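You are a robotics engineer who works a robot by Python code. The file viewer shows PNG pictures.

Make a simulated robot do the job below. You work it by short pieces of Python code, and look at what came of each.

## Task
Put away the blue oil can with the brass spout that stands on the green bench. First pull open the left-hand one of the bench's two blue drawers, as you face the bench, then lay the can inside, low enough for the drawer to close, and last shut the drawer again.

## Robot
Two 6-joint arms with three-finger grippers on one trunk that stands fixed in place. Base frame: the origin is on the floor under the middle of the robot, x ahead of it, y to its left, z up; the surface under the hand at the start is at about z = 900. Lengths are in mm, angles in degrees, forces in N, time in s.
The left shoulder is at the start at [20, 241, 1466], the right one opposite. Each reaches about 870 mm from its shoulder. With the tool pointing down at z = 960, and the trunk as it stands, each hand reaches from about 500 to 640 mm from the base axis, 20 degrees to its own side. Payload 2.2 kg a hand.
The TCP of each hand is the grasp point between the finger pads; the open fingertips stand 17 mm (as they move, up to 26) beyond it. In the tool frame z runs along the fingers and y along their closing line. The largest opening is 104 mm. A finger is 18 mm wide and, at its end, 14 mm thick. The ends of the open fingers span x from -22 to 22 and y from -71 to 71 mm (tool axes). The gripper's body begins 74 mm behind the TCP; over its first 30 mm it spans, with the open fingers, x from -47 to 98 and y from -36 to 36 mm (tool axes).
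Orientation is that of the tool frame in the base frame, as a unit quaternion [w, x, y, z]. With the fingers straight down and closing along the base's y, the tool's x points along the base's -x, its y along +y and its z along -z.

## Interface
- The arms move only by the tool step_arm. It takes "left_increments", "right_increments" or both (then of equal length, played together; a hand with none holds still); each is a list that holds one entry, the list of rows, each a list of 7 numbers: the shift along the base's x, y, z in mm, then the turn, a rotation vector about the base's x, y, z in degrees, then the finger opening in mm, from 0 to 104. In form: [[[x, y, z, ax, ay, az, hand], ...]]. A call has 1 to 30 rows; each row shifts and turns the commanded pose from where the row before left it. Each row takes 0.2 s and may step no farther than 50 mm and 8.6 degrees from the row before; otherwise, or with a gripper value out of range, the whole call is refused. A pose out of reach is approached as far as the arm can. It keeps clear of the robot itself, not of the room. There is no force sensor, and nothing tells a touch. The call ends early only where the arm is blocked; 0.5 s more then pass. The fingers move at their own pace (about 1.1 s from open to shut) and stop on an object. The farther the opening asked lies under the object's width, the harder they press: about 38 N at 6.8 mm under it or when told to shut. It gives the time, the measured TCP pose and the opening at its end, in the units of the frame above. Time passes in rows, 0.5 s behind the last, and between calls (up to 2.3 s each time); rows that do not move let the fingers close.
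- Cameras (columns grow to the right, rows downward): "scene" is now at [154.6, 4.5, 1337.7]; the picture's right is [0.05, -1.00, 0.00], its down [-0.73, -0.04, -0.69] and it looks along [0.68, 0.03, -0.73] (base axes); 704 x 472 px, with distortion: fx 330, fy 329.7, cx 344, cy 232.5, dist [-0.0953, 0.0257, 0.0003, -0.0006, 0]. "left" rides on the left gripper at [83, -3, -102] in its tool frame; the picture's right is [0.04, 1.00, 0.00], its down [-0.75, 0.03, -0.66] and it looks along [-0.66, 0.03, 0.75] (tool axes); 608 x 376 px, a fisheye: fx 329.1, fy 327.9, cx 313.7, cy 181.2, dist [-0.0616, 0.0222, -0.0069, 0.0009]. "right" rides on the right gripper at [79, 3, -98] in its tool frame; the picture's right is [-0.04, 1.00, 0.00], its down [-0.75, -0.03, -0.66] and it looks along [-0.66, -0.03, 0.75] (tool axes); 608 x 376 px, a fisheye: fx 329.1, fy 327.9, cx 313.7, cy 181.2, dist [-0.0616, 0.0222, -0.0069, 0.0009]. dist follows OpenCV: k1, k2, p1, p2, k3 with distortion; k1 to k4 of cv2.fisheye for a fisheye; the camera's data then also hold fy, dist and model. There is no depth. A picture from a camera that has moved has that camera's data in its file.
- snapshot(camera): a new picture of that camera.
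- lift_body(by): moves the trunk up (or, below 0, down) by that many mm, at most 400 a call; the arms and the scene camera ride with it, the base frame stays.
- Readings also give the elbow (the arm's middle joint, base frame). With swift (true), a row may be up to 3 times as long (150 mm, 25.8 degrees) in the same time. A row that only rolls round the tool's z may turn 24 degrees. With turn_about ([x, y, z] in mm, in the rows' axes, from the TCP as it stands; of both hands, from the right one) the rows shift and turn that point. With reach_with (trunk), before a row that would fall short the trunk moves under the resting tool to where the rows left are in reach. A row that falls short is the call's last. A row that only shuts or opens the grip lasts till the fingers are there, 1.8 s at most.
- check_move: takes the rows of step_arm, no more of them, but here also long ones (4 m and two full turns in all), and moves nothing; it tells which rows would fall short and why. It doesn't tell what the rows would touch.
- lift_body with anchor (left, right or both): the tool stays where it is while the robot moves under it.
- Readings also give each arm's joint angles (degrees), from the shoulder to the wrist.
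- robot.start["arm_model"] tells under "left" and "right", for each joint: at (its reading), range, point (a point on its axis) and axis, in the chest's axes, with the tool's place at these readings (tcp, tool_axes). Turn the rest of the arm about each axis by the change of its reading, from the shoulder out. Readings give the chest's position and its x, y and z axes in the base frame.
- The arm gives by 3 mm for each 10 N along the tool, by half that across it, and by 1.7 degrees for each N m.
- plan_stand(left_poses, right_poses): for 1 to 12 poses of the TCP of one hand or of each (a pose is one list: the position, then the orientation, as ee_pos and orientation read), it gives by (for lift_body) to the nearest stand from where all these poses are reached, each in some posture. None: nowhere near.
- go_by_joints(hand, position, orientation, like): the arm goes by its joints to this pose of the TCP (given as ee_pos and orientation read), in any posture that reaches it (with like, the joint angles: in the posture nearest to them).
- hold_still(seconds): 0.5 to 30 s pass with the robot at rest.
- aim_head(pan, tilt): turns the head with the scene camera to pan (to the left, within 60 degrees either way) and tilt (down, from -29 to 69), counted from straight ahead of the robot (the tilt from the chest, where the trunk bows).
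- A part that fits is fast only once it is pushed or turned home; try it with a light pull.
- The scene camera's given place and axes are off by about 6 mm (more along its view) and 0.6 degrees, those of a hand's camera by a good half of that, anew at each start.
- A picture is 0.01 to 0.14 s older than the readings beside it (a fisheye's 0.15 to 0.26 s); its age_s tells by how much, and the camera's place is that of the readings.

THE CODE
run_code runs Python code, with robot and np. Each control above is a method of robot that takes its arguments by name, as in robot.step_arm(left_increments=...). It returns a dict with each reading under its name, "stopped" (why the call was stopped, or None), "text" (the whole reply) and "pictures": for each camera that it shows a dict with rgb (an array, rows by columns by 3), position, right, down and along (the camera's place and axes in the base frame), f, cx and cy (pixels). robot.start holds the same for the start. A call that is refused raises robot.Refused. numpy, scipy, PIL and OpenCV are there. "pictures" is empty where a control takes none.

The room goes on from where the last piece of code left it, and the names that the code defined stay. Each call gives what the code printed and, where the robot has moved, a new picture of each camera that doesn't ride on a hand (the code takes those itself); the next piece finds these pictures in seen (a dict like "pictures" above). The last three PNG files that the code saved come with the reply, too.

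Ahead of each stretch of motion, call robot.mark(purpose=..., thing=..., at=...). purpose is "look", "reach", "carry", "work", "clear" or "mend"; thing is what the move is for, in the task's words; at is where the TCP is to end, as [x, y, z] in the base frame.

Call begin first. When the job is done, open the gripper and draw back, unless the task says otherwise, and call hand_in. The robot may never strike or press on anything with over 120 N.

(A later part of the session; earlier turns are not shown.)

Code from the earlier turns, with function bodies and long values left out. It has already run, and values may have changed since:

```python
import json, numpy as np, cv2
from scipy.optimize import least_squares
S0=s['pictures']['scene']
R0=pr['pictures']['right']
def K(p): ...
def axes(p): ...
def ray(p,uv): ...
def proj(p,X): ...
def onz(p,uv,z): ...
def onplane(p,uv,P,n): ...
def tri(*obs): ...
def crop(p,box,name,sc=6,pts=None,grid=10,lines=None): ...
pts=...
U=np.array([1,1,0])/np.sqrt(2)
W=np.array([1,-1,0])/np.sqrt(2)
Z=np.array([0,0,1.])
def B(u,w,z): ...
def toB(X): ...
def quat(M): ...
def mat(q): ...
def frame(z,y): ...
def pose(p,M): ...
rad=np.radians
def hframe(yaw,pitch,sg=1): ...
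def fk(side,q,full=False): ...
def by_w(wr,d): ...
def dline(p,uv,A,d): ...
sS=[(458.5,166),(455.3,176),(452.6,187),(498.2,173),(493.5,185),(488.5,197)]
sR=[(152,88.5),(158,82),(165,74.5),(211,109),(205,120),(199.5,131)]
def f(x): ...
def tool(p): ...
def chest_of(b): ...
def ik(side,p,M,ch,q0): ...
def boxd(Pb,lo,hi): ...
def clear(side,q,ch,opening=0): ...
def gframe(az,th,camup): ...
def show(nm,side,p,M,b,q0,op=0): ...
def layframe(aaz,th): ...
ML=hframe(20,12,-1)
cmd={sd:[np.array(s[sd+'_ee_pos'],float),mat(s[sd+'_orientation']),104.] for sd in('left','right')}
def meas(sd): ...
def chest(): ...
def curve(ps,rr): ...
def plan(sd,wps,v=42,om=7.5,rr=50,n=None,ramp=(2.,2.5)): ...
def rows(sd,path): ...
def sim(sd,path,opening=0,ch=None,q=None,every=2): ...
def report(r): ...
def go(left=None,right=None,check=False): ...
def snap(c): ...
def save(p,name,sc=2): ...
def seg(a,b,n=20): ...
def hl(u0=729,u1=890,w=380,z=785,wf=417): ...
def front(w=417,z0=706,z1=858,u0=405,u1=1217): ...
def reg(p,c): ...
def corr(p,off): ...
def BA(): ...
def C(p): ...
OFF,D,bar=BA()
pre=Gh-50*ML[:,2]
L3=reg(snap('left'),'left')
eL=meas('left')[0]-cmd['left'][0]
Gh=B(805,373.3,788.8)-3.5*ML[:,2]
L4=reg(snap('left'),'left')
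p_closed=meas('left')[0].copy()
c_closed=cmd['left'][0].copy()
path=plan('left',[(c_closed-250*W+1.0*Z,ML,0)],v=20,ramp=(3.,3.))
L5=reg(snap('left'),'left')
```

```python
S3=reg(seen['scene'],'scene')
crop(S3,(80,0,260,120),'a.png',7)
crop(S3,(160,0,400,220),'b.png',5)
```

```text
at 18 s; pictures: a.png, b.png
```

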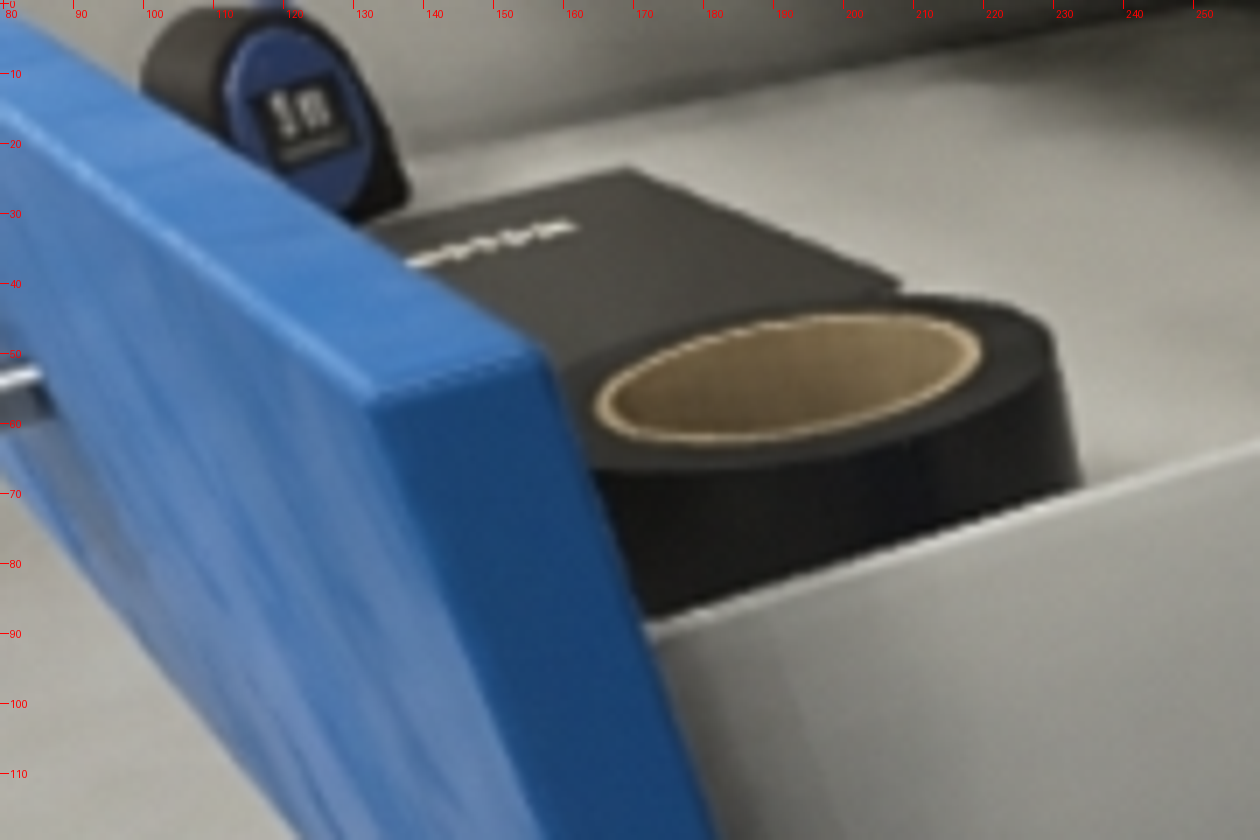

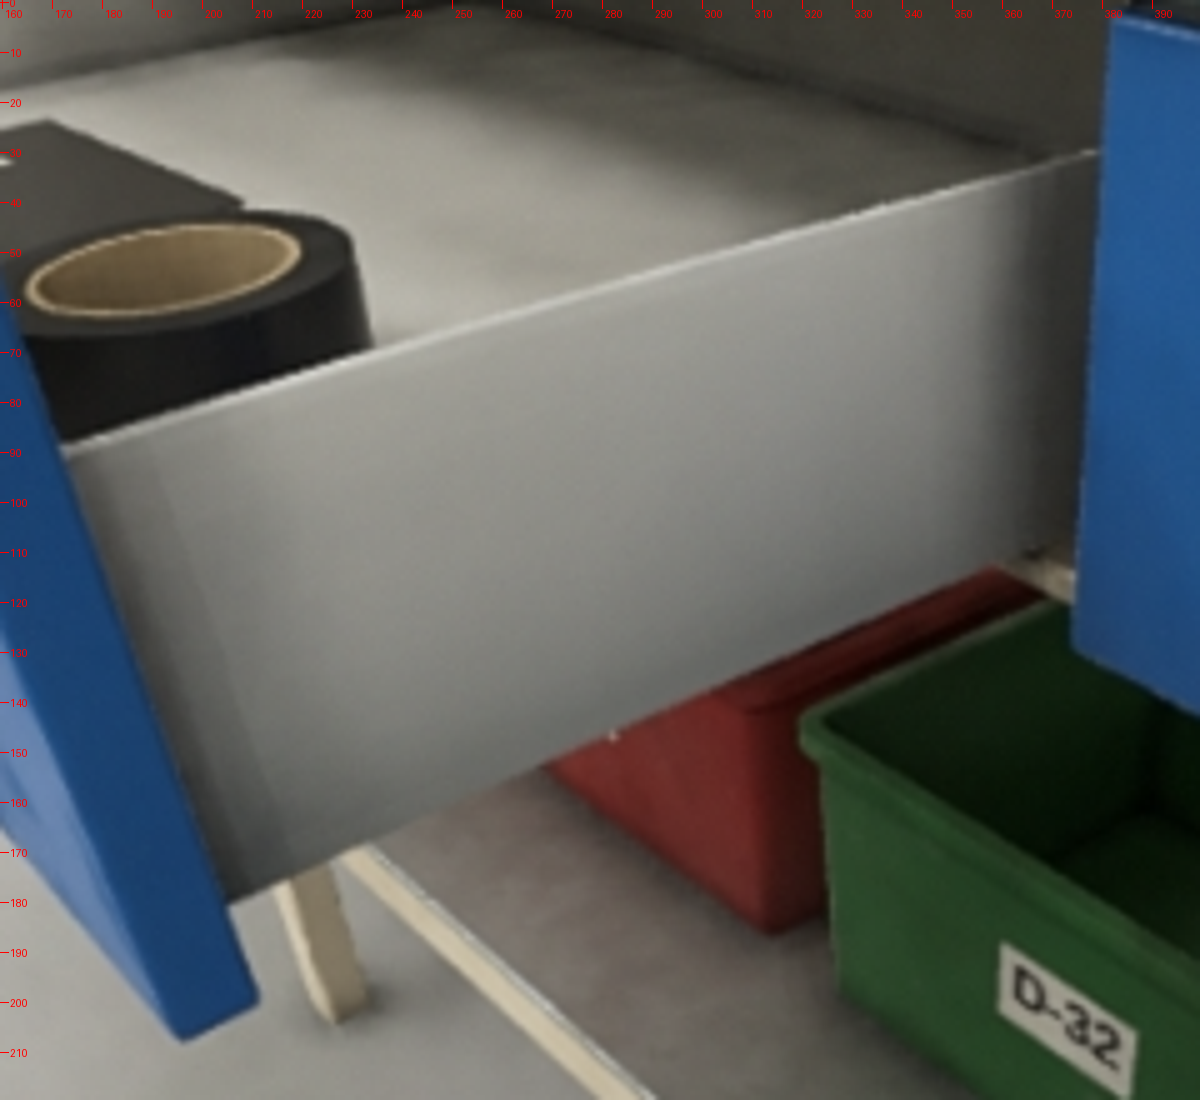

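```python
c3=C(S3)
for nm,uv in(('front top outer',(132.5,56.5)),('front top inner',(157,50)),('front bot outer',(196,207.5)),('front bot inner',(211,199.5))):
    print(nm,toB(onplane(c3,uv,B(407,0,0),U)))
for us in (415,425):
  for nm,uv in(('side top',(172,89.5)),('side top',(270,60)),('side top',(378,29.7)),('side bot',(205.5,180.5)),('side bot',(282,145.5)),('side bot',(366,110.5))):
    print(us,nm,toB(onplane(c3,uv,B(us,0,0),U)))
for zf in (715,725):
  for nm,uv in(('left wall foot',(140,22.5)),('left wall foot',(200,9.5)),('left wall foot',(235,2)),('back foot',(270,3)),('back foot',(330,20)),('back foot',(365,31)),('tapemeasure',(138,27.5)),('tapemeasure',(131,31))):
    print(zf,nm,toB(onz(c3,uv,zf)))
for zt in (735,745):
  for uv in((169,23.3),(208.5,40),(132,32)): print('book',toB(onz(c3,uv,zt)))
for zt in (760,770,780):
    q=toB(np.array([onz(c3,uv,zt) for uv in[(229.8,49),(226,44),(215,41.6),(205,42),(220,58),(205,63),(185,66.6),(165,66)]]))
    rr=least_squares(lambda x:np.hypot(q[:,0]-x[0],q[:,1]-x[1])-x[2],[q[:,0].mean(),q[:,1].mean(),50]); 
    q=toB(np.array([onz(c3,uv,zt) for uv in[(165.5,57.5),(218.8,49.5),(200,45),(185,62)]]))
    r2=least_squares(lambda x:np.hypot(q[:,0]-x[0],q[:,1]-x[1])-x[2],[q[:,0].mean(),q[:,1].mean(),40]); print('roll',zt,rr.x,r2.x)
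for zt in (780,800,820):
    print('hidden floor up to u',toB(onz(c3,(270,60),zt-60)))
```

```text
front top outer [407.  160.2 858.7]
front top inner [407.  178.3 858.7]
front bot outer [407.  160.6 709.6]
front bot inner [407.  177.9 710.2]
415 side top [415.  181.  824.9]
415 side top [415.  277.9 824.4]
415 side top [415.  428.3 825.1]
415 side bot [415.  181.4 728.9]
415 side bot [415.  277.2 729. ]
415 side bot [415.  414.  726.5]
425 side top [425.  183.5 821.2]
425 side top [425.  283.7 820.7]
425 side top [425.  439.2 821.4]
425 side bot [425.  183.9 721.9]
425 side bot [425.  282.9 722.1]
425 side bot [425.  424.4 719.4]
715 left wall foot [1233.8  362.9  715. ]
715 left wall foot [1238.9  541.2  715. ]
715 left wall foot [1247.4  662.7  715. ]
715 back foot [1146.3  728.6  715. ]
715 back foot [855.2 723.5 715. ]
715 back foot [722.  717.8 715. ]
715 tapemeasure [1182.9  342.   715. ]
715 tapemeasure [1162.7  318.1  715. ]
725 left wall foot [1183.2  351.3  725. ]
725 left wall foot [1188.1  521.5  725. ]
725 left wall foot [1196.2  637.5  725. ]
725 back foot [1099.7  700.4  725. ]
725 back foot [821.8 695.5 725. ]
725 back foot [694.7 690.1 725. ]
725 tapemeasure [1134.6  331.4  725. ]
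725 tapemeasure [1115.4  308.6  725. ]
book [1060.1  387.   735. ]
book [850.4 392.3 735. ]
book [1056.7  298.   735. ]
book [1013.1  373.   745. ]
book [813.9 378.1 745. ]
book [1009.9  288.5  745. ]
roll 760 [710.  306.   60.9] [711.5 305.8  42.4]
roll 770 [676.4 294.7  57.4] [677.8 294.5  39.9]
roll 780 [642.7 283.4  53.9] [644.  283.2  37.5]
hidden floor up to u [692.9 438.3 720. ]
hidden floor up to u [639.7 407.6 740. ]
hidden floor up to u [586.4 376.9 760. ]
at 18 s; pictures: none, as the robot has not moved
```

```python
# can in its own frame: a (axis, from the base), s (towards the spout), n
c0=C(S0);r0=C(R0)
def f(x):
    A=B(x[0],x[1],900); return [abs(dline(c0,uv,A,Z))-x[2] for uv in sS]+[abs(dline(r0,uv,A,Z))-x[2] for uv in sR]+[np.linalg.norm((onz(c0,uv,901)-A)[:2])-x[2]+1 for uv in [(466,202),(474,203.3),(482,202.6)]]+[np.linalg.norm((onz(r0,uv,901)-A)[:2])-x[2]+1 for uv in [(170,70.3),(177,67),(184,66.3),(208,77),(213,87)]]
rr=least_squares(f,[331,655,36]);print(rr.x,rr.fun)
for k in('strapbot','straptop','leverend','spoutbase','tip'): print(k,toB(tri(*[(C(p),uv) for p,uv in pts[k]])[0]))
cu,cw,cr=rr.x
for nm,p,uvs in(('strapS',c0,[(459,196.5),(457.5,188),(466,166)]),('strapR',r0,[(203,65.5),(178,98)]),('spoutS',c0,[(488,138.5),(494,127),(503,113),(513,101.5),(526,93)]),('spoutR',r0,[(145,155.5),(132,182),(118,210),(102.3,253)])):
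    print(nm,[toB(onplane(p,uv,B(cu+(-2 if 'strap' in nm else 2),0,0),U)) for uv in uvs])
def ringpts(z,r,n=60,c=None):
    a=np.linspace(0,2*np.pi,n); return B(cu,cw,z)+r*(np.outer(np.cos(a),U)+np.outer(np.sin(a),W))
ln=[ringpts(900,cr),ringpts(965,cr),ringpts(997,16),ringpts(1010,16)]
crop(c0,(430,80,550,215),'a.png',8,lines=ln); crop(r0,(85,50,235,265),'b.png',5,lines=ln)
```

```text
[329.6 653.7  38.4] [-0.4  0.2 -0.8  0.4  0.6  0.2 -0.3 -0.4 -0.4  0.1 -0.2 -0.2 -1.4 -1.8
 -0.3  0.6  0.9  0.7  1.7  0.8]
strapbot [326.4 596.6 923.1]
straptop [328.8 599.1 994.8]
leverend [ 326.   594.9 1017.9]
spoutbase [ 329.4  652.6 1030.3]
tip [ 335.2  779.2 1080. ]
strapS [array([327.6, 601.2, 919.8]), array([327.6, 582.4, 951.6]), array([327.6, 589.8, 998.7])]
strapR [array([327.6, 581.1, 952.2]), array([ 327.6,  577. , 1031.5])]
spoutS [array([ 331.6,  657.7, 1027.2]), array([ 331.6,  667.7, 1047.4]), array([ 331.6,  687.6, 1068.8]), array([ 331.6,  716.9, 1082.4]), array([ 331.6,  769.1, 1084.6])]
spoutR [array([ 331.6,  537.1, 1144.8]), array([ 331.6,  609.3, 1102.7]), array([ 331.6,  657.4, 1096.9]), array([ 331.6, -122.9, 1525.8])]
at 18 s; pictures: a.png, b.png
```

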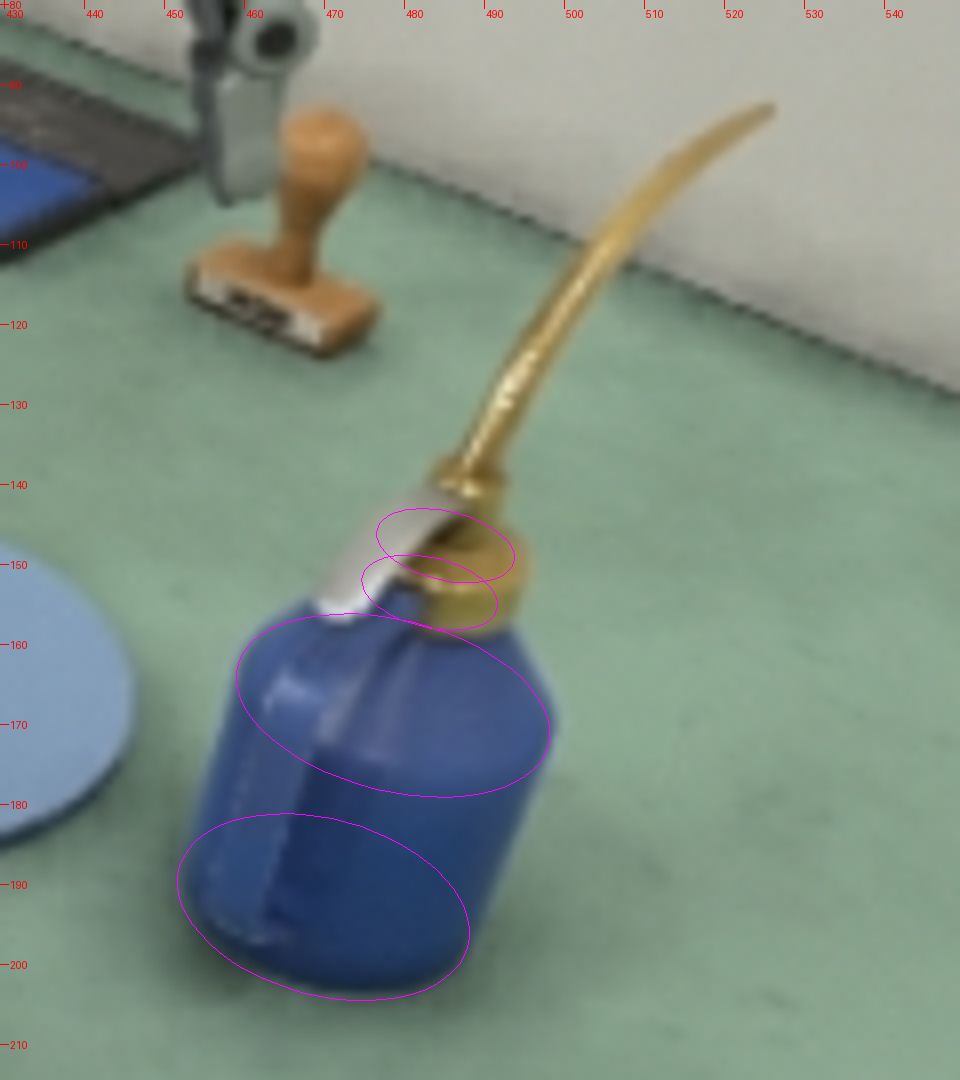

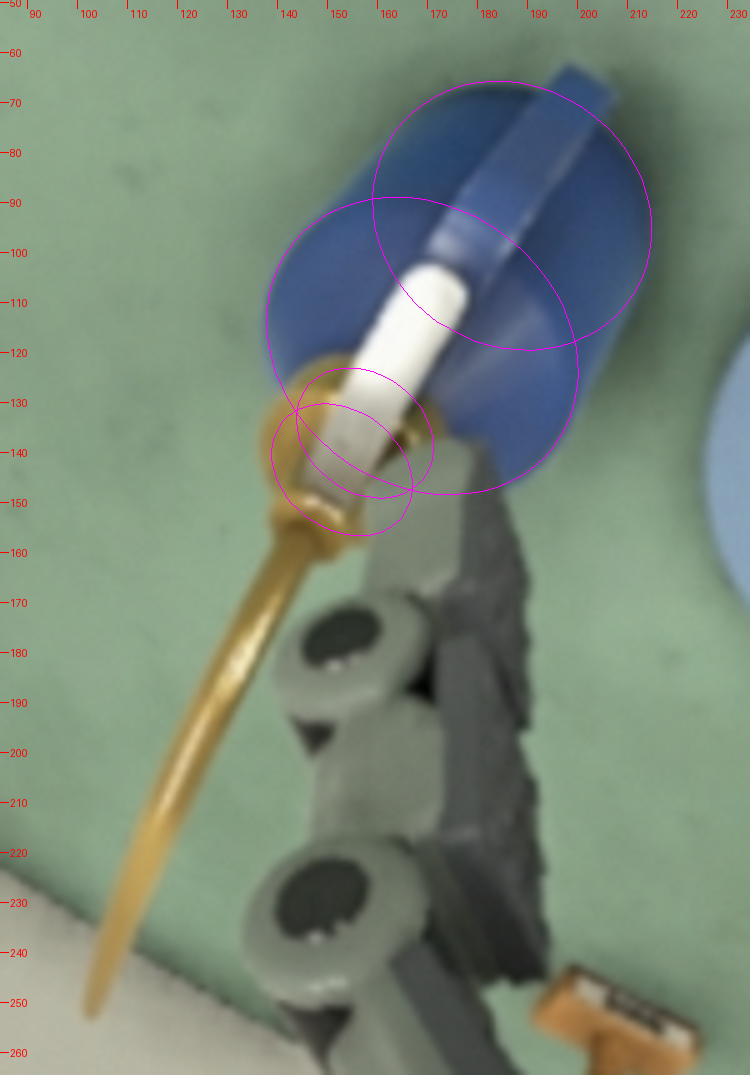

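```python
def can_pts():
    out=[]
    an=np.linspace(0,2*np.pi,16,endpoint=False)
    for a,r_ in((0,38.3),(22,38.3),(44,38.3),(66,38.3),(82,28),(97,19),(110,19),(130,10)):
        out+= [[a,r_*np.cos(t),r_*np.sin(t)] for t in an]
    for a in (20,40,60,80,95): out+=[[a,-57,-7],[a,-57,7]]
    out+=[[118,-59,-7],[118,-59,7],[128,-30,0]]
    sp=np.array([[130,0],[150,12],[170,35],[183,68],[184,100],[181,127]])
    for i in range(5):
        for t in (0,.5,1): q=sp[i]*(1-t)+sp[i+1]*t; out+=[[q[0]+3,q[1],0],[q[0]-3,q[1],0]]
    return np.array(out,float)
CP=can_pts()
def hand_pts():
    out=[]
    for z,y in((17,71),(0,72),(-13,75),(-43,65),(-60,50),(17,52)):
        out+=[[x,y,z] for x in(-24,0,24)]+[[x,-y,z] for x in(-11,11)]
    for z in(-74,-100,-130): out+=[[x,y,z] for x in(-47,0,47) for y in(-38,0,38)]
    for z in(-80,-100,-125): out+=[[x,y,z] for x in(65,100) for y in(-18,18)]
    out+=[[x,0,z] for x,z in((70,-135),(50,-150))]
    an=np.linspace(0,2*np.pi,10,endpoint=False)
    for z in(-150,-180,-212,-245): out+=[[52*np.cos(t),52*np.sin(t),z] for t in an]
    return np.array(out,float)
HP=hand_pts()
GA,GS=42.,-9.3   # TCP in the can's frame
def obst(Pb,op,items=True):
    wf=409.5-op; d={}
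    d['side']=boxd(Pb,np.array([423,wf,720]),np.array([428,wf+537,822]))
    d['front']=boxd(Pb,np.array([407,wf,709]),np.array([1215,wf+18,859]))
    d['bench']=boxd(Pb,np.array([-500,398,858]),np.array([1300,1070,900]))
    if items:
        dr=np.maximum(np.hypot(Pb[:,0]-666,Pb[:,1]-(wf+131))-57,0); d['roll']=np.hypot(dr,np.maximum(Pb[:,2]-773,0))
        d['book']=boxd(Pb,np.array([825,wf+60,724]),np.array([1050,wf+228,742]))
    return {k:v.min() for k,v in d.items()}
def laypts(u,w,aaz,th):
    a=np.array([np.cos(rad(aaz)),np.sin(rad(aaz)),0]); sd=np.cross(Z,a); T=B(u,w,724+38.3)
    can=T+np.outer(CP[:,0]-GA,a)+np.outer(CP[:,1]-GS,sd)+np.outer(CP[:,2],Z)
    return toB(can),toB(T+HP@layframe(aaz,th).T)
def score(u,w,aaz,th,op):
    can,hand=laypts(u,w,aaz,th); allp=np.vstack([can,hand])
    if allp[allp[:,2]<822][:,0].min()<428 or can[:,1].min()<409.5-op+18: return -1,{}
    d=obst(allp,op); d['bench']=min(d['bench'],398-allp[:,1].max())
    return min(d.values()),d
for op in (250,280,310,340,370,400):
    out=[]
    for aaz in range(60,271,15):
        best=max((score(u,w,aaz,20,op)[0],u,w) for u in range(480,800,10) for w in range(200,371,8))
        out.append('%d:%.0f(%d,%d)'%(aaz,*best))
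    print(op,' '.join(out))
```

```text
250 60:-1(790,344) 75:-1(790,360) 90:-1(790,368) 105:-1(790,368) 120:-1(790,344) 135:0(790,352) 150:0(790,344) 165:0(790,336) 180:0(790,328) 195:0(790,328) 210:0(790,296) 225:0(790,256) 240:-1(790,224) 255:-1(790,224) 270:-1(790,224)
280 60:1(490,320) 75:-1(790,336) 90:-1(790,344) 105:-1(790,336) 120:6(540,344) 135:0(790,352) 150:0(790,344) 165:0(790,336) 180:0(790,328) 195:0(790,328) 210:0(790,296) 225:0(790,256) 240:0(790,224) 255:0(790,208) 270:0(790,200)
310 60:5(490,296) 75:5(500,312) 90:6(530,320) 105:11(530,320) 120:14(540,336) 135:4(570,352) 150:0(790,344) 165:0(790,336) 180:0(790,328) 195:0(790,328) 210:0(790,296) 225:0(790,256) 240:2(560,224) 255:0(790,208) 270:1(540,200)
340 60:9(750,312) 75:12(500,296) 90:20(520,304) 105:26(530,312) 120:22(550,328) 135:13(580,336) 150:4(600,336) 165:2(620,336) 180:7(760,328) 195:8(770,320) 210:0(790,296) 225:0(790,256) 240:4(560,224) 255:2(550,200) 270:1(540,200)
370 60:17(730,304) 75:16(740,304) 90:28(520,296) 105:32(530,304) 120:31(560,312) 135:26(600,328) 150:16(620,328) 165:10(710,320) 180:19(750,312) 195:16(750,312) 210:9(770,288) 225:2(580,256) 240:6(570,224) 255:8(560,200) 270:1(540,200)
400 60:24(690,296) 75:26(710,296) 90:29(520,288) 105:37(540,296) 120:36(560,312) 135:35(600,320) 150:29(630,312) 165:26(740,312) 180:31(740,304) 195:24(740,296) 210:22(760,280) 225:7(770,248) 240:14(570,216) 255:9(560,200) 270:1(580,200)
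at 18 s; pictures: none, as the robot has not moved
```

```python
full=plan('left',[(c_closed-350*W+1.0*Z,ML,0)],v=20); sim('left',full,every=3); go(full,check=True)
robot.mark(purpose='work',thing='left-hand blue drawer',at=[float(v) for v in full[-1][0]])
for tgt in (275,300,325,350):
    p0=cmd['left'][0]; p1=c_closed-tgt*W+1.0*Z
    r=go([[(p0+p1)/2,ML,0.],[p1,ML,0.]])
    lag=(meas('left')[0]-cmd['left'][0])@W
    print('target',tgt,'opened',(p_closed-meas('left')[0])@W,'lag',lag)
    if lag>6 or r['stopped'] or abs(r['left_finger_gap']-8.3)>1.5: break
L6=reg(snap('left'),'left'); save(L6,'a.png')
```

```text
left 0 [805.8 113.7 789.7] e=0.0 [ 25.2  45.2  71.  111.1 -40.9  14.3] bench 371 drawer 384 d=573 g=0
left 3 [805.8  65.9 789.7] e=0.0 [ 19.   51.8  71.6 123.8 -40.4   7.8] bench 419 drawer 432 d=571 g=0
left 6 [805.8  21.5 789.7] e=0.0 [ 12.7  57.8  71.  137.1 -41.   -0. ] bench 463 drawer 476 d=573 g=0
left 7 [805.8  18.1 789.7] e=0.0 [ 12.2  58.3  70.9 138.2 -41.1  -0.7] bench 467 drawer 480 d=573 g=0
every row is in reach
t 19.2 stopped None chest [41.0, -0.6, 1067.1] bow 8.9
left B [803.4  92.3 791.9] err B [-2.4 -0.7  2.2] rot [-0.7  0.7 -0.1] gap 8.3 q [22.4, 48.4, 0.0, 72.4, 115.6, -40.6, 13.9] elbow B [ 451.  -249.9  845.7]
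right B [ 372.9  637.9 1185.1] err B [-1.1 -0.4  1.2] rot [ 0.2 -0.   0.2] gap 103.9 q [87.4, 8.1, 0.0, 73.3, 42.0, -98.8, -19.5] elbow B [  79.5  485.2 1027.3]
target 275 opened 277.18585822512665 lag -0.7099025219598967
t 20.2 stopped None chest [41.2, -1.0, 1067.2] bow 8.9
left B [803.8  68.5 789.7] err B [-2.   0.5  0. ] rot [-0.7  0.7 -0.1] gap 8.3 q [19.2, 51.7, 0.0, 72.5, 122.4, -40.4, 10.1] elbow B [ 451.3 -271.7  858.8]
right B [ 373.6  638.2 1185. ] err B [-0.4 -0.1  1.1] rot [0.2 0.1 0.4] gap 103.9 q [87.4, 8.1, 0.0, 73.3, 41.9, -98.8, -19.6] elbow B [  79.5  485.2 1027.3]
target 300 opened 301.01535675111325 lag 0.4605989520534607
t 21.0 stopped None chest [40.9, -0.7, 1067.2] bow 8.8
left B [803.1  42.1 790.9] err B [-2.6 -0.9  1.2] rot [-0.7  0.6  0. ] gap 8.3 q [15.5, 55.3, 0.0, 72.3, 130.0, -40.3, 5.7] elbow B [ 448.1 -294.4  871.2]
right B [ 372.7  637.5 1184.4] err B [-1.3 -0.8  0.5] rot [0.2 0.1 0.4] gap 103.9 q [87.4, 8.1, 0.0, 73.3, 41.9, -98.8, -19.6] elbow B [  79.5  485.2 1027.3]
target 325 opened 327.3904396893715 lag -0.9144839862046885
t 22.0 stopped None chest [41.0, -0.7, 1067.2] bow 8.9
left B [804.7  20.8 791.1] err B [-1.1  2.7  1.4] rot [-0.7  0.5 -0. ] gap 8.3 q [12.0, 58.6, 0.0, 71.9, 137.7, -40.7, 1.1] elbow B [ 446.8 -306.7  886.4]
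right B [ 372.6  637.9 1184.3] err B [-1.4 -0.4  0.4] rot [0.2 0.1 0.4] gap 103.9 q [87.5, 8.1, 0.0, 73.2, 42.0, -98.8, -19.6] elbow B [  79.5  485.2 1027.3]
target 350 opened 348.7450644812052 lag 2.730891221961585
at 22 s; pictures: scene, a.png
```

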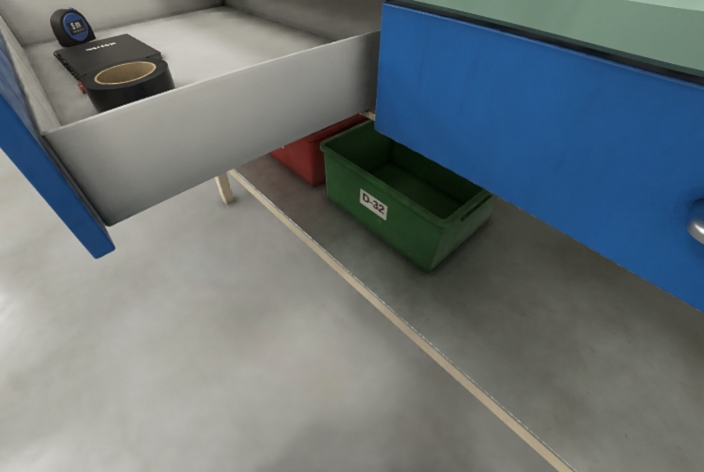

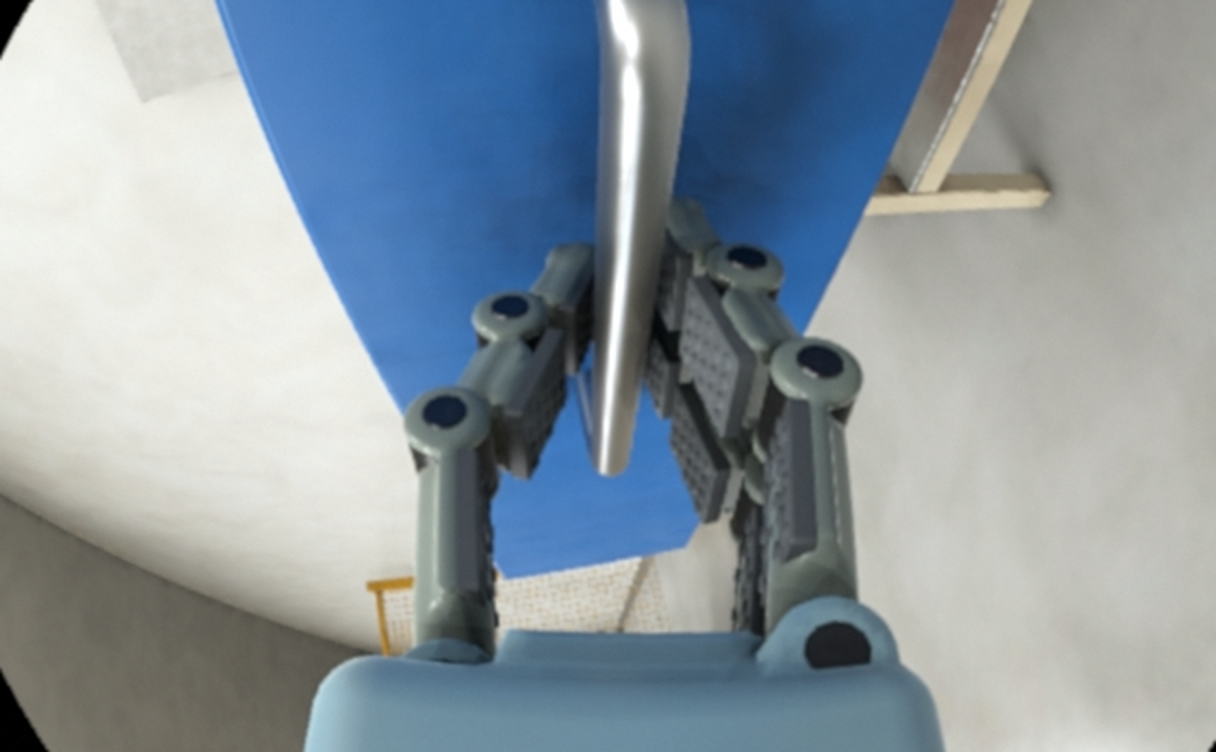

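```python
S4=reg(seen['scene'],'scene')
crop(S4,(10,0,200,150),'a.png',7)
crop(S4,(30,110,150,270),'b.png',6)
crop(S4,(170,0,390,80),'c.png',6)
```

```text
at 22 s; pictures: a.png, b.png, c.png
```

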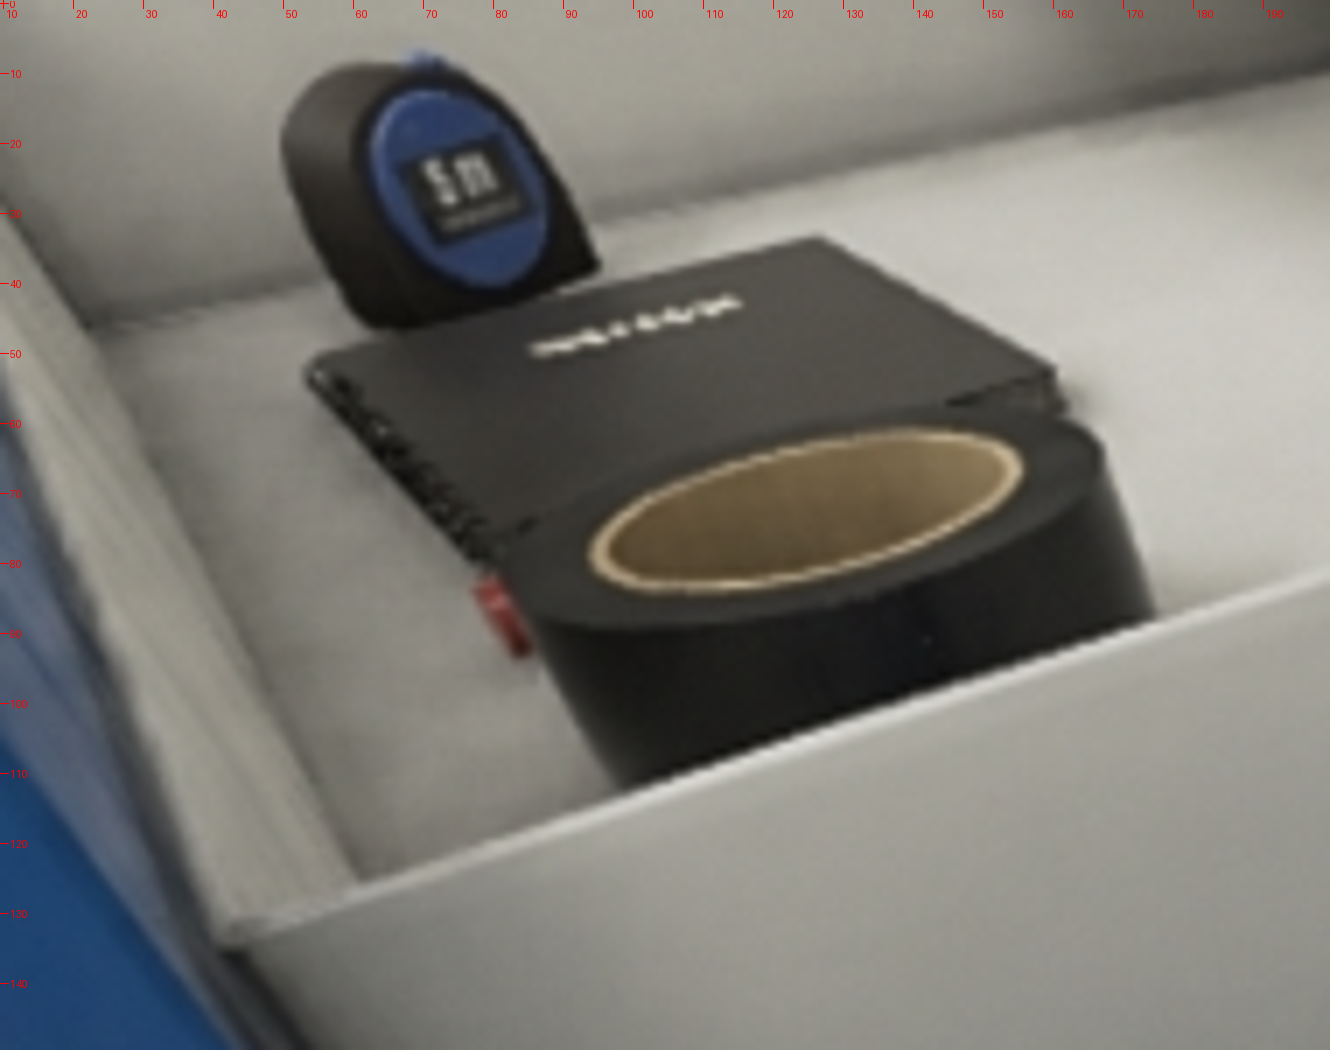

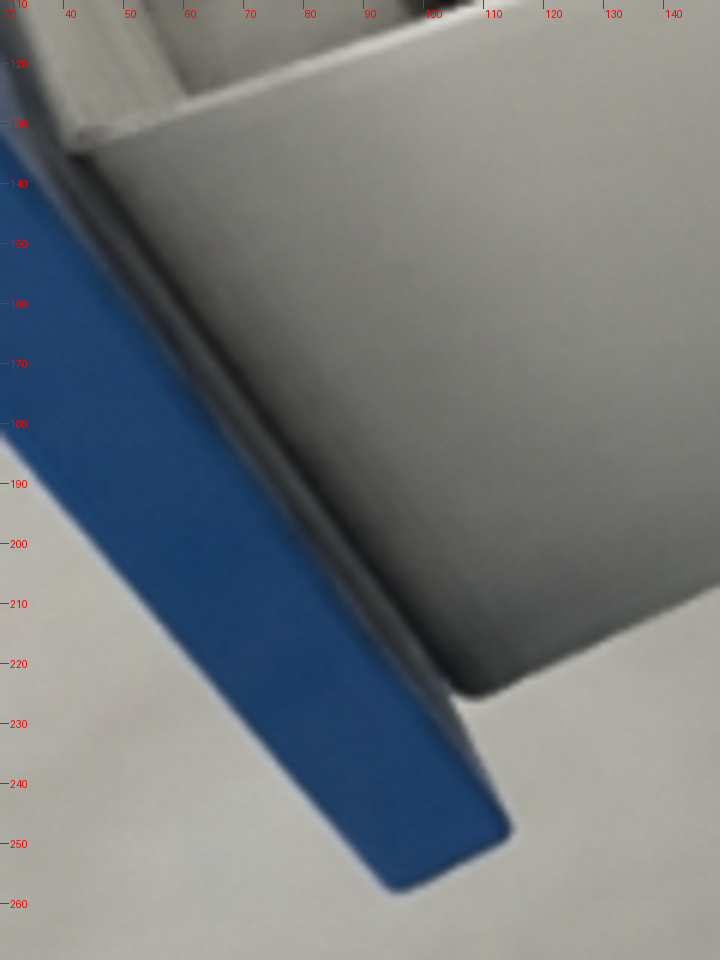

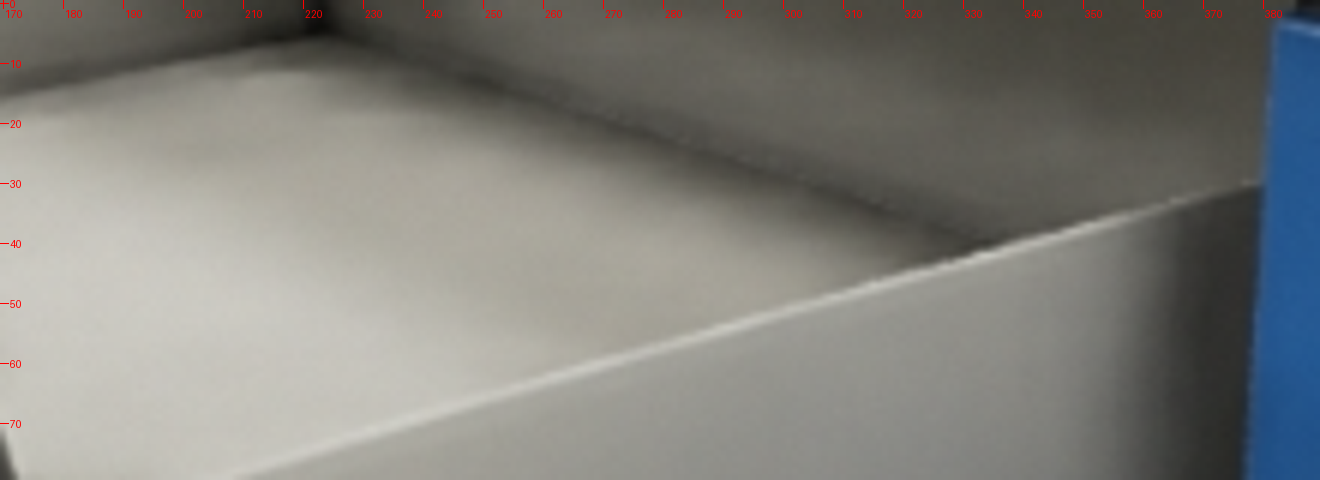

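```python
c4=C(S4)
fo=toB(onplane(c4,(95.5,258.5),B(407,0,0),U)); fi=toB(onplane(c4,(115,248),B(407,0,0),U)); print(fo,fi)
sh=(160.6+177.9-fo[1]-fi[1])/2; print('shift',sh)
c3s=dict(c3); c3s['position']=c3['position']-sh*W
for nm,a,b in(('book far',(169,23.3),(126.3,33.2)),('book near',(208.5,40),(160.5,52.5)),('tapemeas foot',(138,27.5),(95.3,37.8)),('5m',(122.7,15.3),(75.5,25)),('roll core c',(192,53.4),(124.5,72.3)),('text end',(161.5,31.5),(115,42.3))):
    X,e=tri((c3s,a),(c4,b)); print(nm,toB(X),e)
for zf in(720,724,728):
    print(zf,[toB(onz(c4,uv,zf)) for uv in((22,46.5),(110,28),(222,4),(280,23.5),(332,40),(84,93),(60,124))])
for zt in (766,772,778):
    q=toB(np.array([onz(c4,uv,zt) for uv in[(167,64),(162,59.5),(150,57.7),(160,72),(140,82.5),(120,87.7),(100,89.3),(86,87)]]))
    rr=least_squares(lambda x:np.hypot(q[:,0]-x[0],q[:,1]-x[1])-x[2],[q[:,0].mean(),q[:,1].mean(),50]); print(zt,rr.x)
print([toB(onplane(c4,uv,B(425,0,0),U)) for uv in((42,135),(107,226),(200,81))])
print([toB(onz(c4,uv,740)) for uv in((53.5,52),(126.3,33.2),(160.5,52.5),(80,79))])
```

```text
[407.   58.9 709.6] [407.   77.2 710.2]
shift 101.18068043217016
book far [1054.6  284.2  736. ] [0.1, 0.1]
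book near [850.9 291.4 734.9] [0.0, 0.0]
tapemeas foot [1127.4  228.6  725.9] [0.6, 0.6]
5m [1099.2  199.7  762.8] [0.1, 0.1]
roll core c [667.5 189.  772.8] [0.1, 0.1]
text end [993.9 244.3 736.9] [0.3, 0.3]
720 [array([1221.2,   86.4,  720. ]), array([1220.8,  282.6,  720. ]), array([1230.2,  609.3,  720. ]), array([901.3, 600.4, 720. ]), array([707.3, 602.8, 720. ]), array([800.9, 136.1, 720. ]), array([705.5,  84. , 720. ])]
724 [array([1200.7,   86.8,  724. ]), array([1200.3,  279.3,  724. ]), array([1209.6,  600. ,  724. ]), array([886.8, 591.3, 724. ]), array([696.4, 593.6, 724. ]), array([788.2, 135.6, 724. ]), array([694.7,  84.5, 724. ])]
728 [array([1180.3,   87.2,  728. ]), array([1179.8,  276.1,  728. ]), array([1188.9,  590.6,  728. ]), array([872.3, 582.1, 728. ]), array([685.5, 584.4, 728. ]), array([775.6, 135. , 728. ]), array([683.8,  84.9, 728. ])]
766 [691.2 193.   59.3]
772 [671.  190.   57.2]
778 [650.8 187.   55.1]
[array([425. ,  81.2, 819.8]), array([425. ,  81.2, 723.3]), array([425. , 208.9, 821.1])]
[array([1018.6,  132.6,  740. ]), array([1035.2,  280.5,  740. ]), array([832.4, 286.7, 740. ]), array([808. , 141.3, 740. ])]
at 22 s; pictures: none, as the robot has not moved
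```

```python
OP=350.5
p0=cmd['left'][0].copy()
path=[[p0,ML,40.]]
cmd_save=list(cmd['left']); cmd['left']=list(path[0])
path+=plan('left',[(p0-58*ML[:,2],ML,60)],v=30,ramp=(1.,1.5)); cmd['left']=cmd_save
q=sim('left',path,OP,every=1); go(path,check=True)
show('risen','left',path[-1][0]+180*Z,ML,-220,q,OP)
robot.mark(purpose='clear',thing='handle of the left-hand blue drawer',at=[float(v) for v in path[-1][0]])
r=go(path)
L7=reg(snap('left'),'left'); save(L7,'a.png')
```

```text
left 0 [805.8  18.1 789.7] e=0.0 [ 12.3  58.2  70.9 137.9 -41.1  -0.6] bench 467 drawer 129 d=573 g=40
left 1 [802.2   8.4 791.9] e=0.0 [  9.6  60.3  71.9 142.4 -40.3  -2.8] bench 476 drawer 139 d=570 g=44
left 2 [795.2 -11.  796.3] e=0.0 [  3.4  65.1  73.9 153.  -39.   -8.6] bench 494 drawer 158 d=564 g=51
left 3 [788.7 -28.8 800.3] e=1.4 [ -2.6  69.6  75.  164.  -38.8 -15.3] bench 494 drawer 175 d=561 g=58
left 4 [786.4 -35.3 801.7] e=6.2 [ -2.5  69.7  74.  164.  -40.1 -15.3] bench 494 drawer 180 d=564 g=60
left hand would fall short: row 4, 5 (row 4: joint 4 at its end (1 is at the shoulder); short by 5.0 mm and 0.0 degrees; another posture of the arm reaches the last pose; with reach_with the robot looks for a place from which the rows are in reach)
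risen          b=-220 err=0.0 [  0.2  63.7  71.  148.6 -41.5  -5.9] bench 531 drawer 227 elbow [  55.3  550.4 1093. ] d=573
t 23.7 stopped None chest [41.3, -0.7, 1067.1] bow 8.9
left B [788.8 -24.3 800.4] err B [ 2.5 10.9 -1.3] rot [0.3 0.  0. ] gap 57.9 q [-2.9, 69.9, 0.0, 76.1, 164.2, -37.4, -15.4] elbow B [ 444.1 -351.2  940.9]
right B [ 372.4  637.  1186. ] err B [-1.6 -1.3  2.1] rot [0.1 0.1 0.2] gap 103.9 q [87.5, 8.2, 0.0, 73.2, 42.0, -98.8, -19.6] elbow B [  77.6  486.8 1025.5]
at 24 s; pictures: scene, a.png
```

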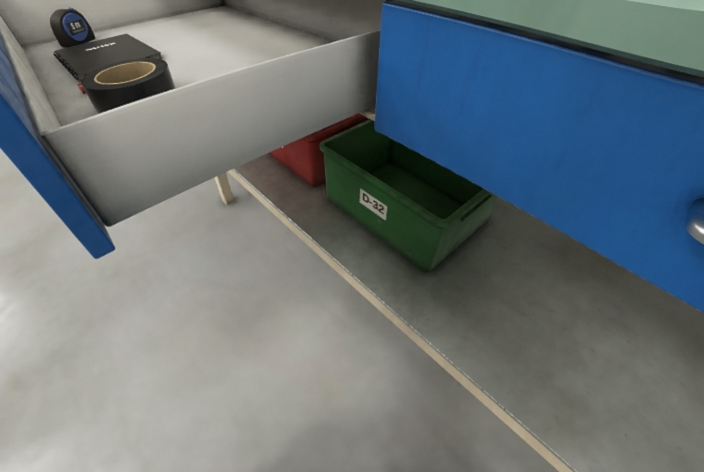

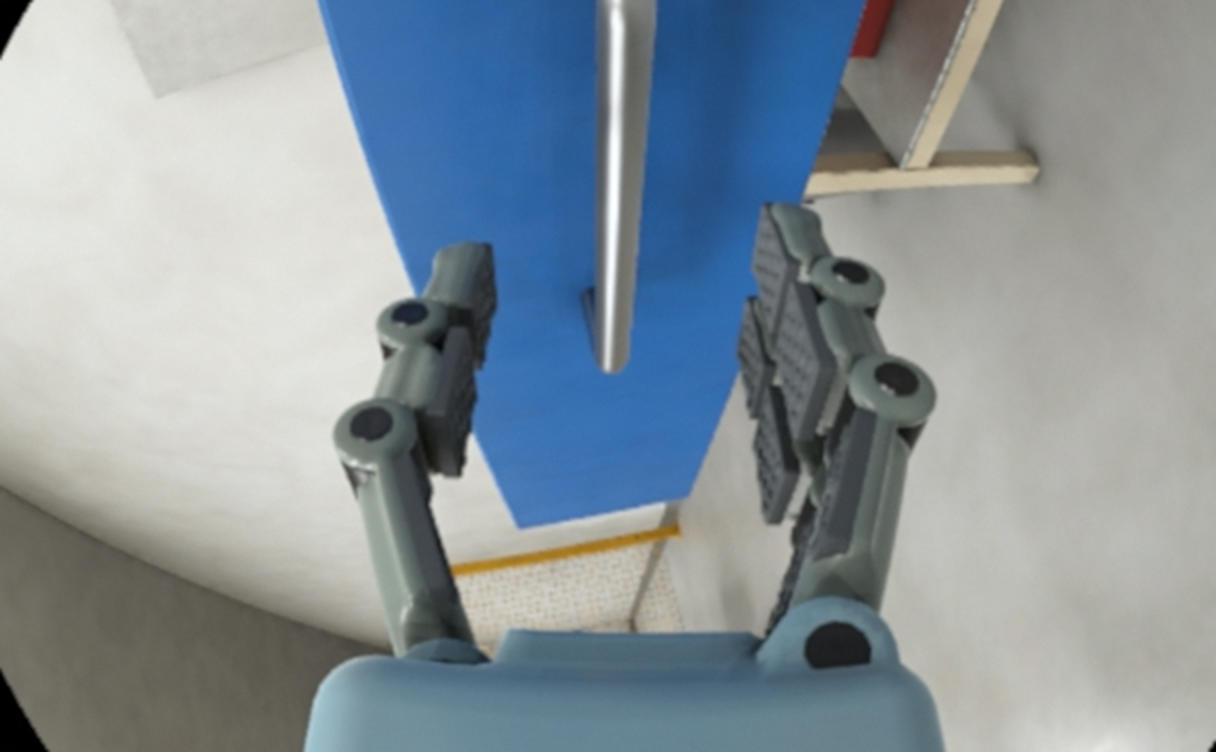

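```python
print(r['text'][:300])
robot.mark(purpose='reach',thing='blue oil can',at=[float(v) for v in cmd['right'][0]])
r=robot.lift_body(by=180,anchor='right')
cmd['left'][0]=cmd['left'][0]+180*Z
report(r)
L8=reg(snap('left'),'left'); save(L8,'a.png')
```

```text
time: 23.7
left_ee_pos: [540.6, 575.0, 800.4]
left_orientation: [0.359, -0.392, 0.672, -0.516]
left_finger_gap: 57.9
left_joint angles: [-2.9, 69.9, 0.0, 76.1, 164.2, -37.4, -15.4]
left_elbow: [65.7, 562.4, 940.9]
left hand out of reach, approached as far as the arm can: row 4 (row 4: joint 4 at its
t 26.8 stopped None chest [12.3, -0.4, 1243.1] bow 2.3
left B [790.5 -23.2 978.3] err B [ 4.2 12.1 -3.4] rot [0.3 0.  0. ] gap 57.9 q [3.2, 62.1, 0.0, 70.6, 144.0, -41.7, -3.1] elbow B [ 428.  -340.5 1079.4]
right B [ 372.6  637.6 1183.1] err B [-1.4 -0.7 -0.8] rot [0.1 0.1 0.2] gap 103.9 q [59.4, 8.7, 0.0, 78.7, 43.0, -85.1, -28.1] elbow B [  25.3  443.5 1084.1]
at 27 s; pictures: scene, a.png
```

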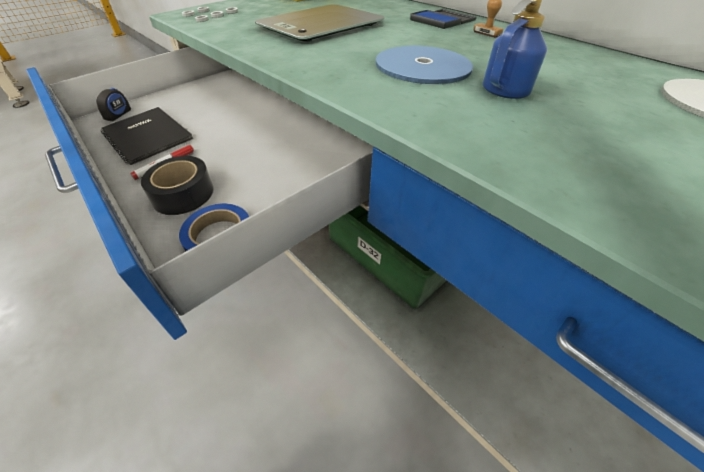

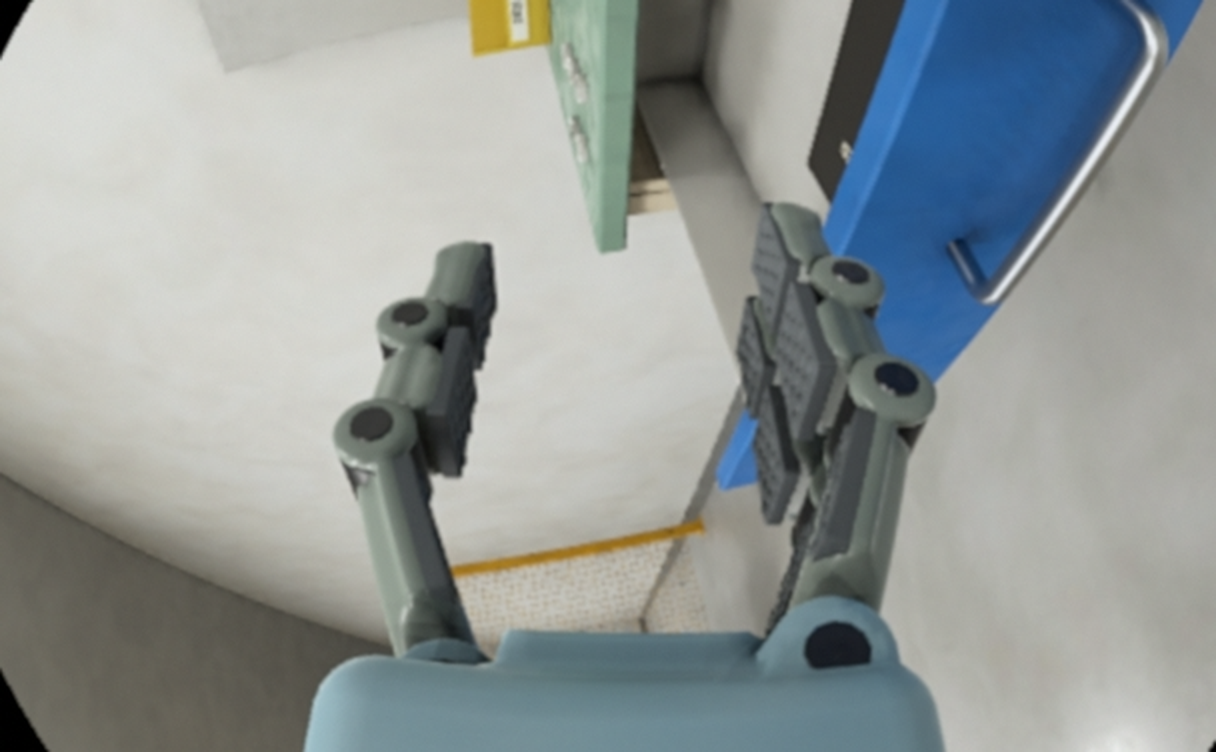

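```python
S5=reg(seen['scene'],'scene'); c5=C(S5)
cmd['left'][0]=meas('left')[0].copy()
def circ(u,w,z,r,n=60):
    a=np.linspace(0,2*np.pi,n); return B(u,w,z)+r*(np.outer(np.cos(a),U)+np.outer(np.sin(a),W))
crop(c5,(90,90,290,290),'a.png',5,lines=[circ(668,189,773,57),circ(668,189,725,57),seg(B(425,81,821),B(425,400,821))])
crop(c5,(470,0,560,110),'b.png',9,lines=[circ(cu,cw,900,cr),circ(cu,cw,966,cr),seg(B(326.4,596.6,923),B(327.5,596.6,990))])
```

```text
at 27 s; pictures: a.png, b.png
```

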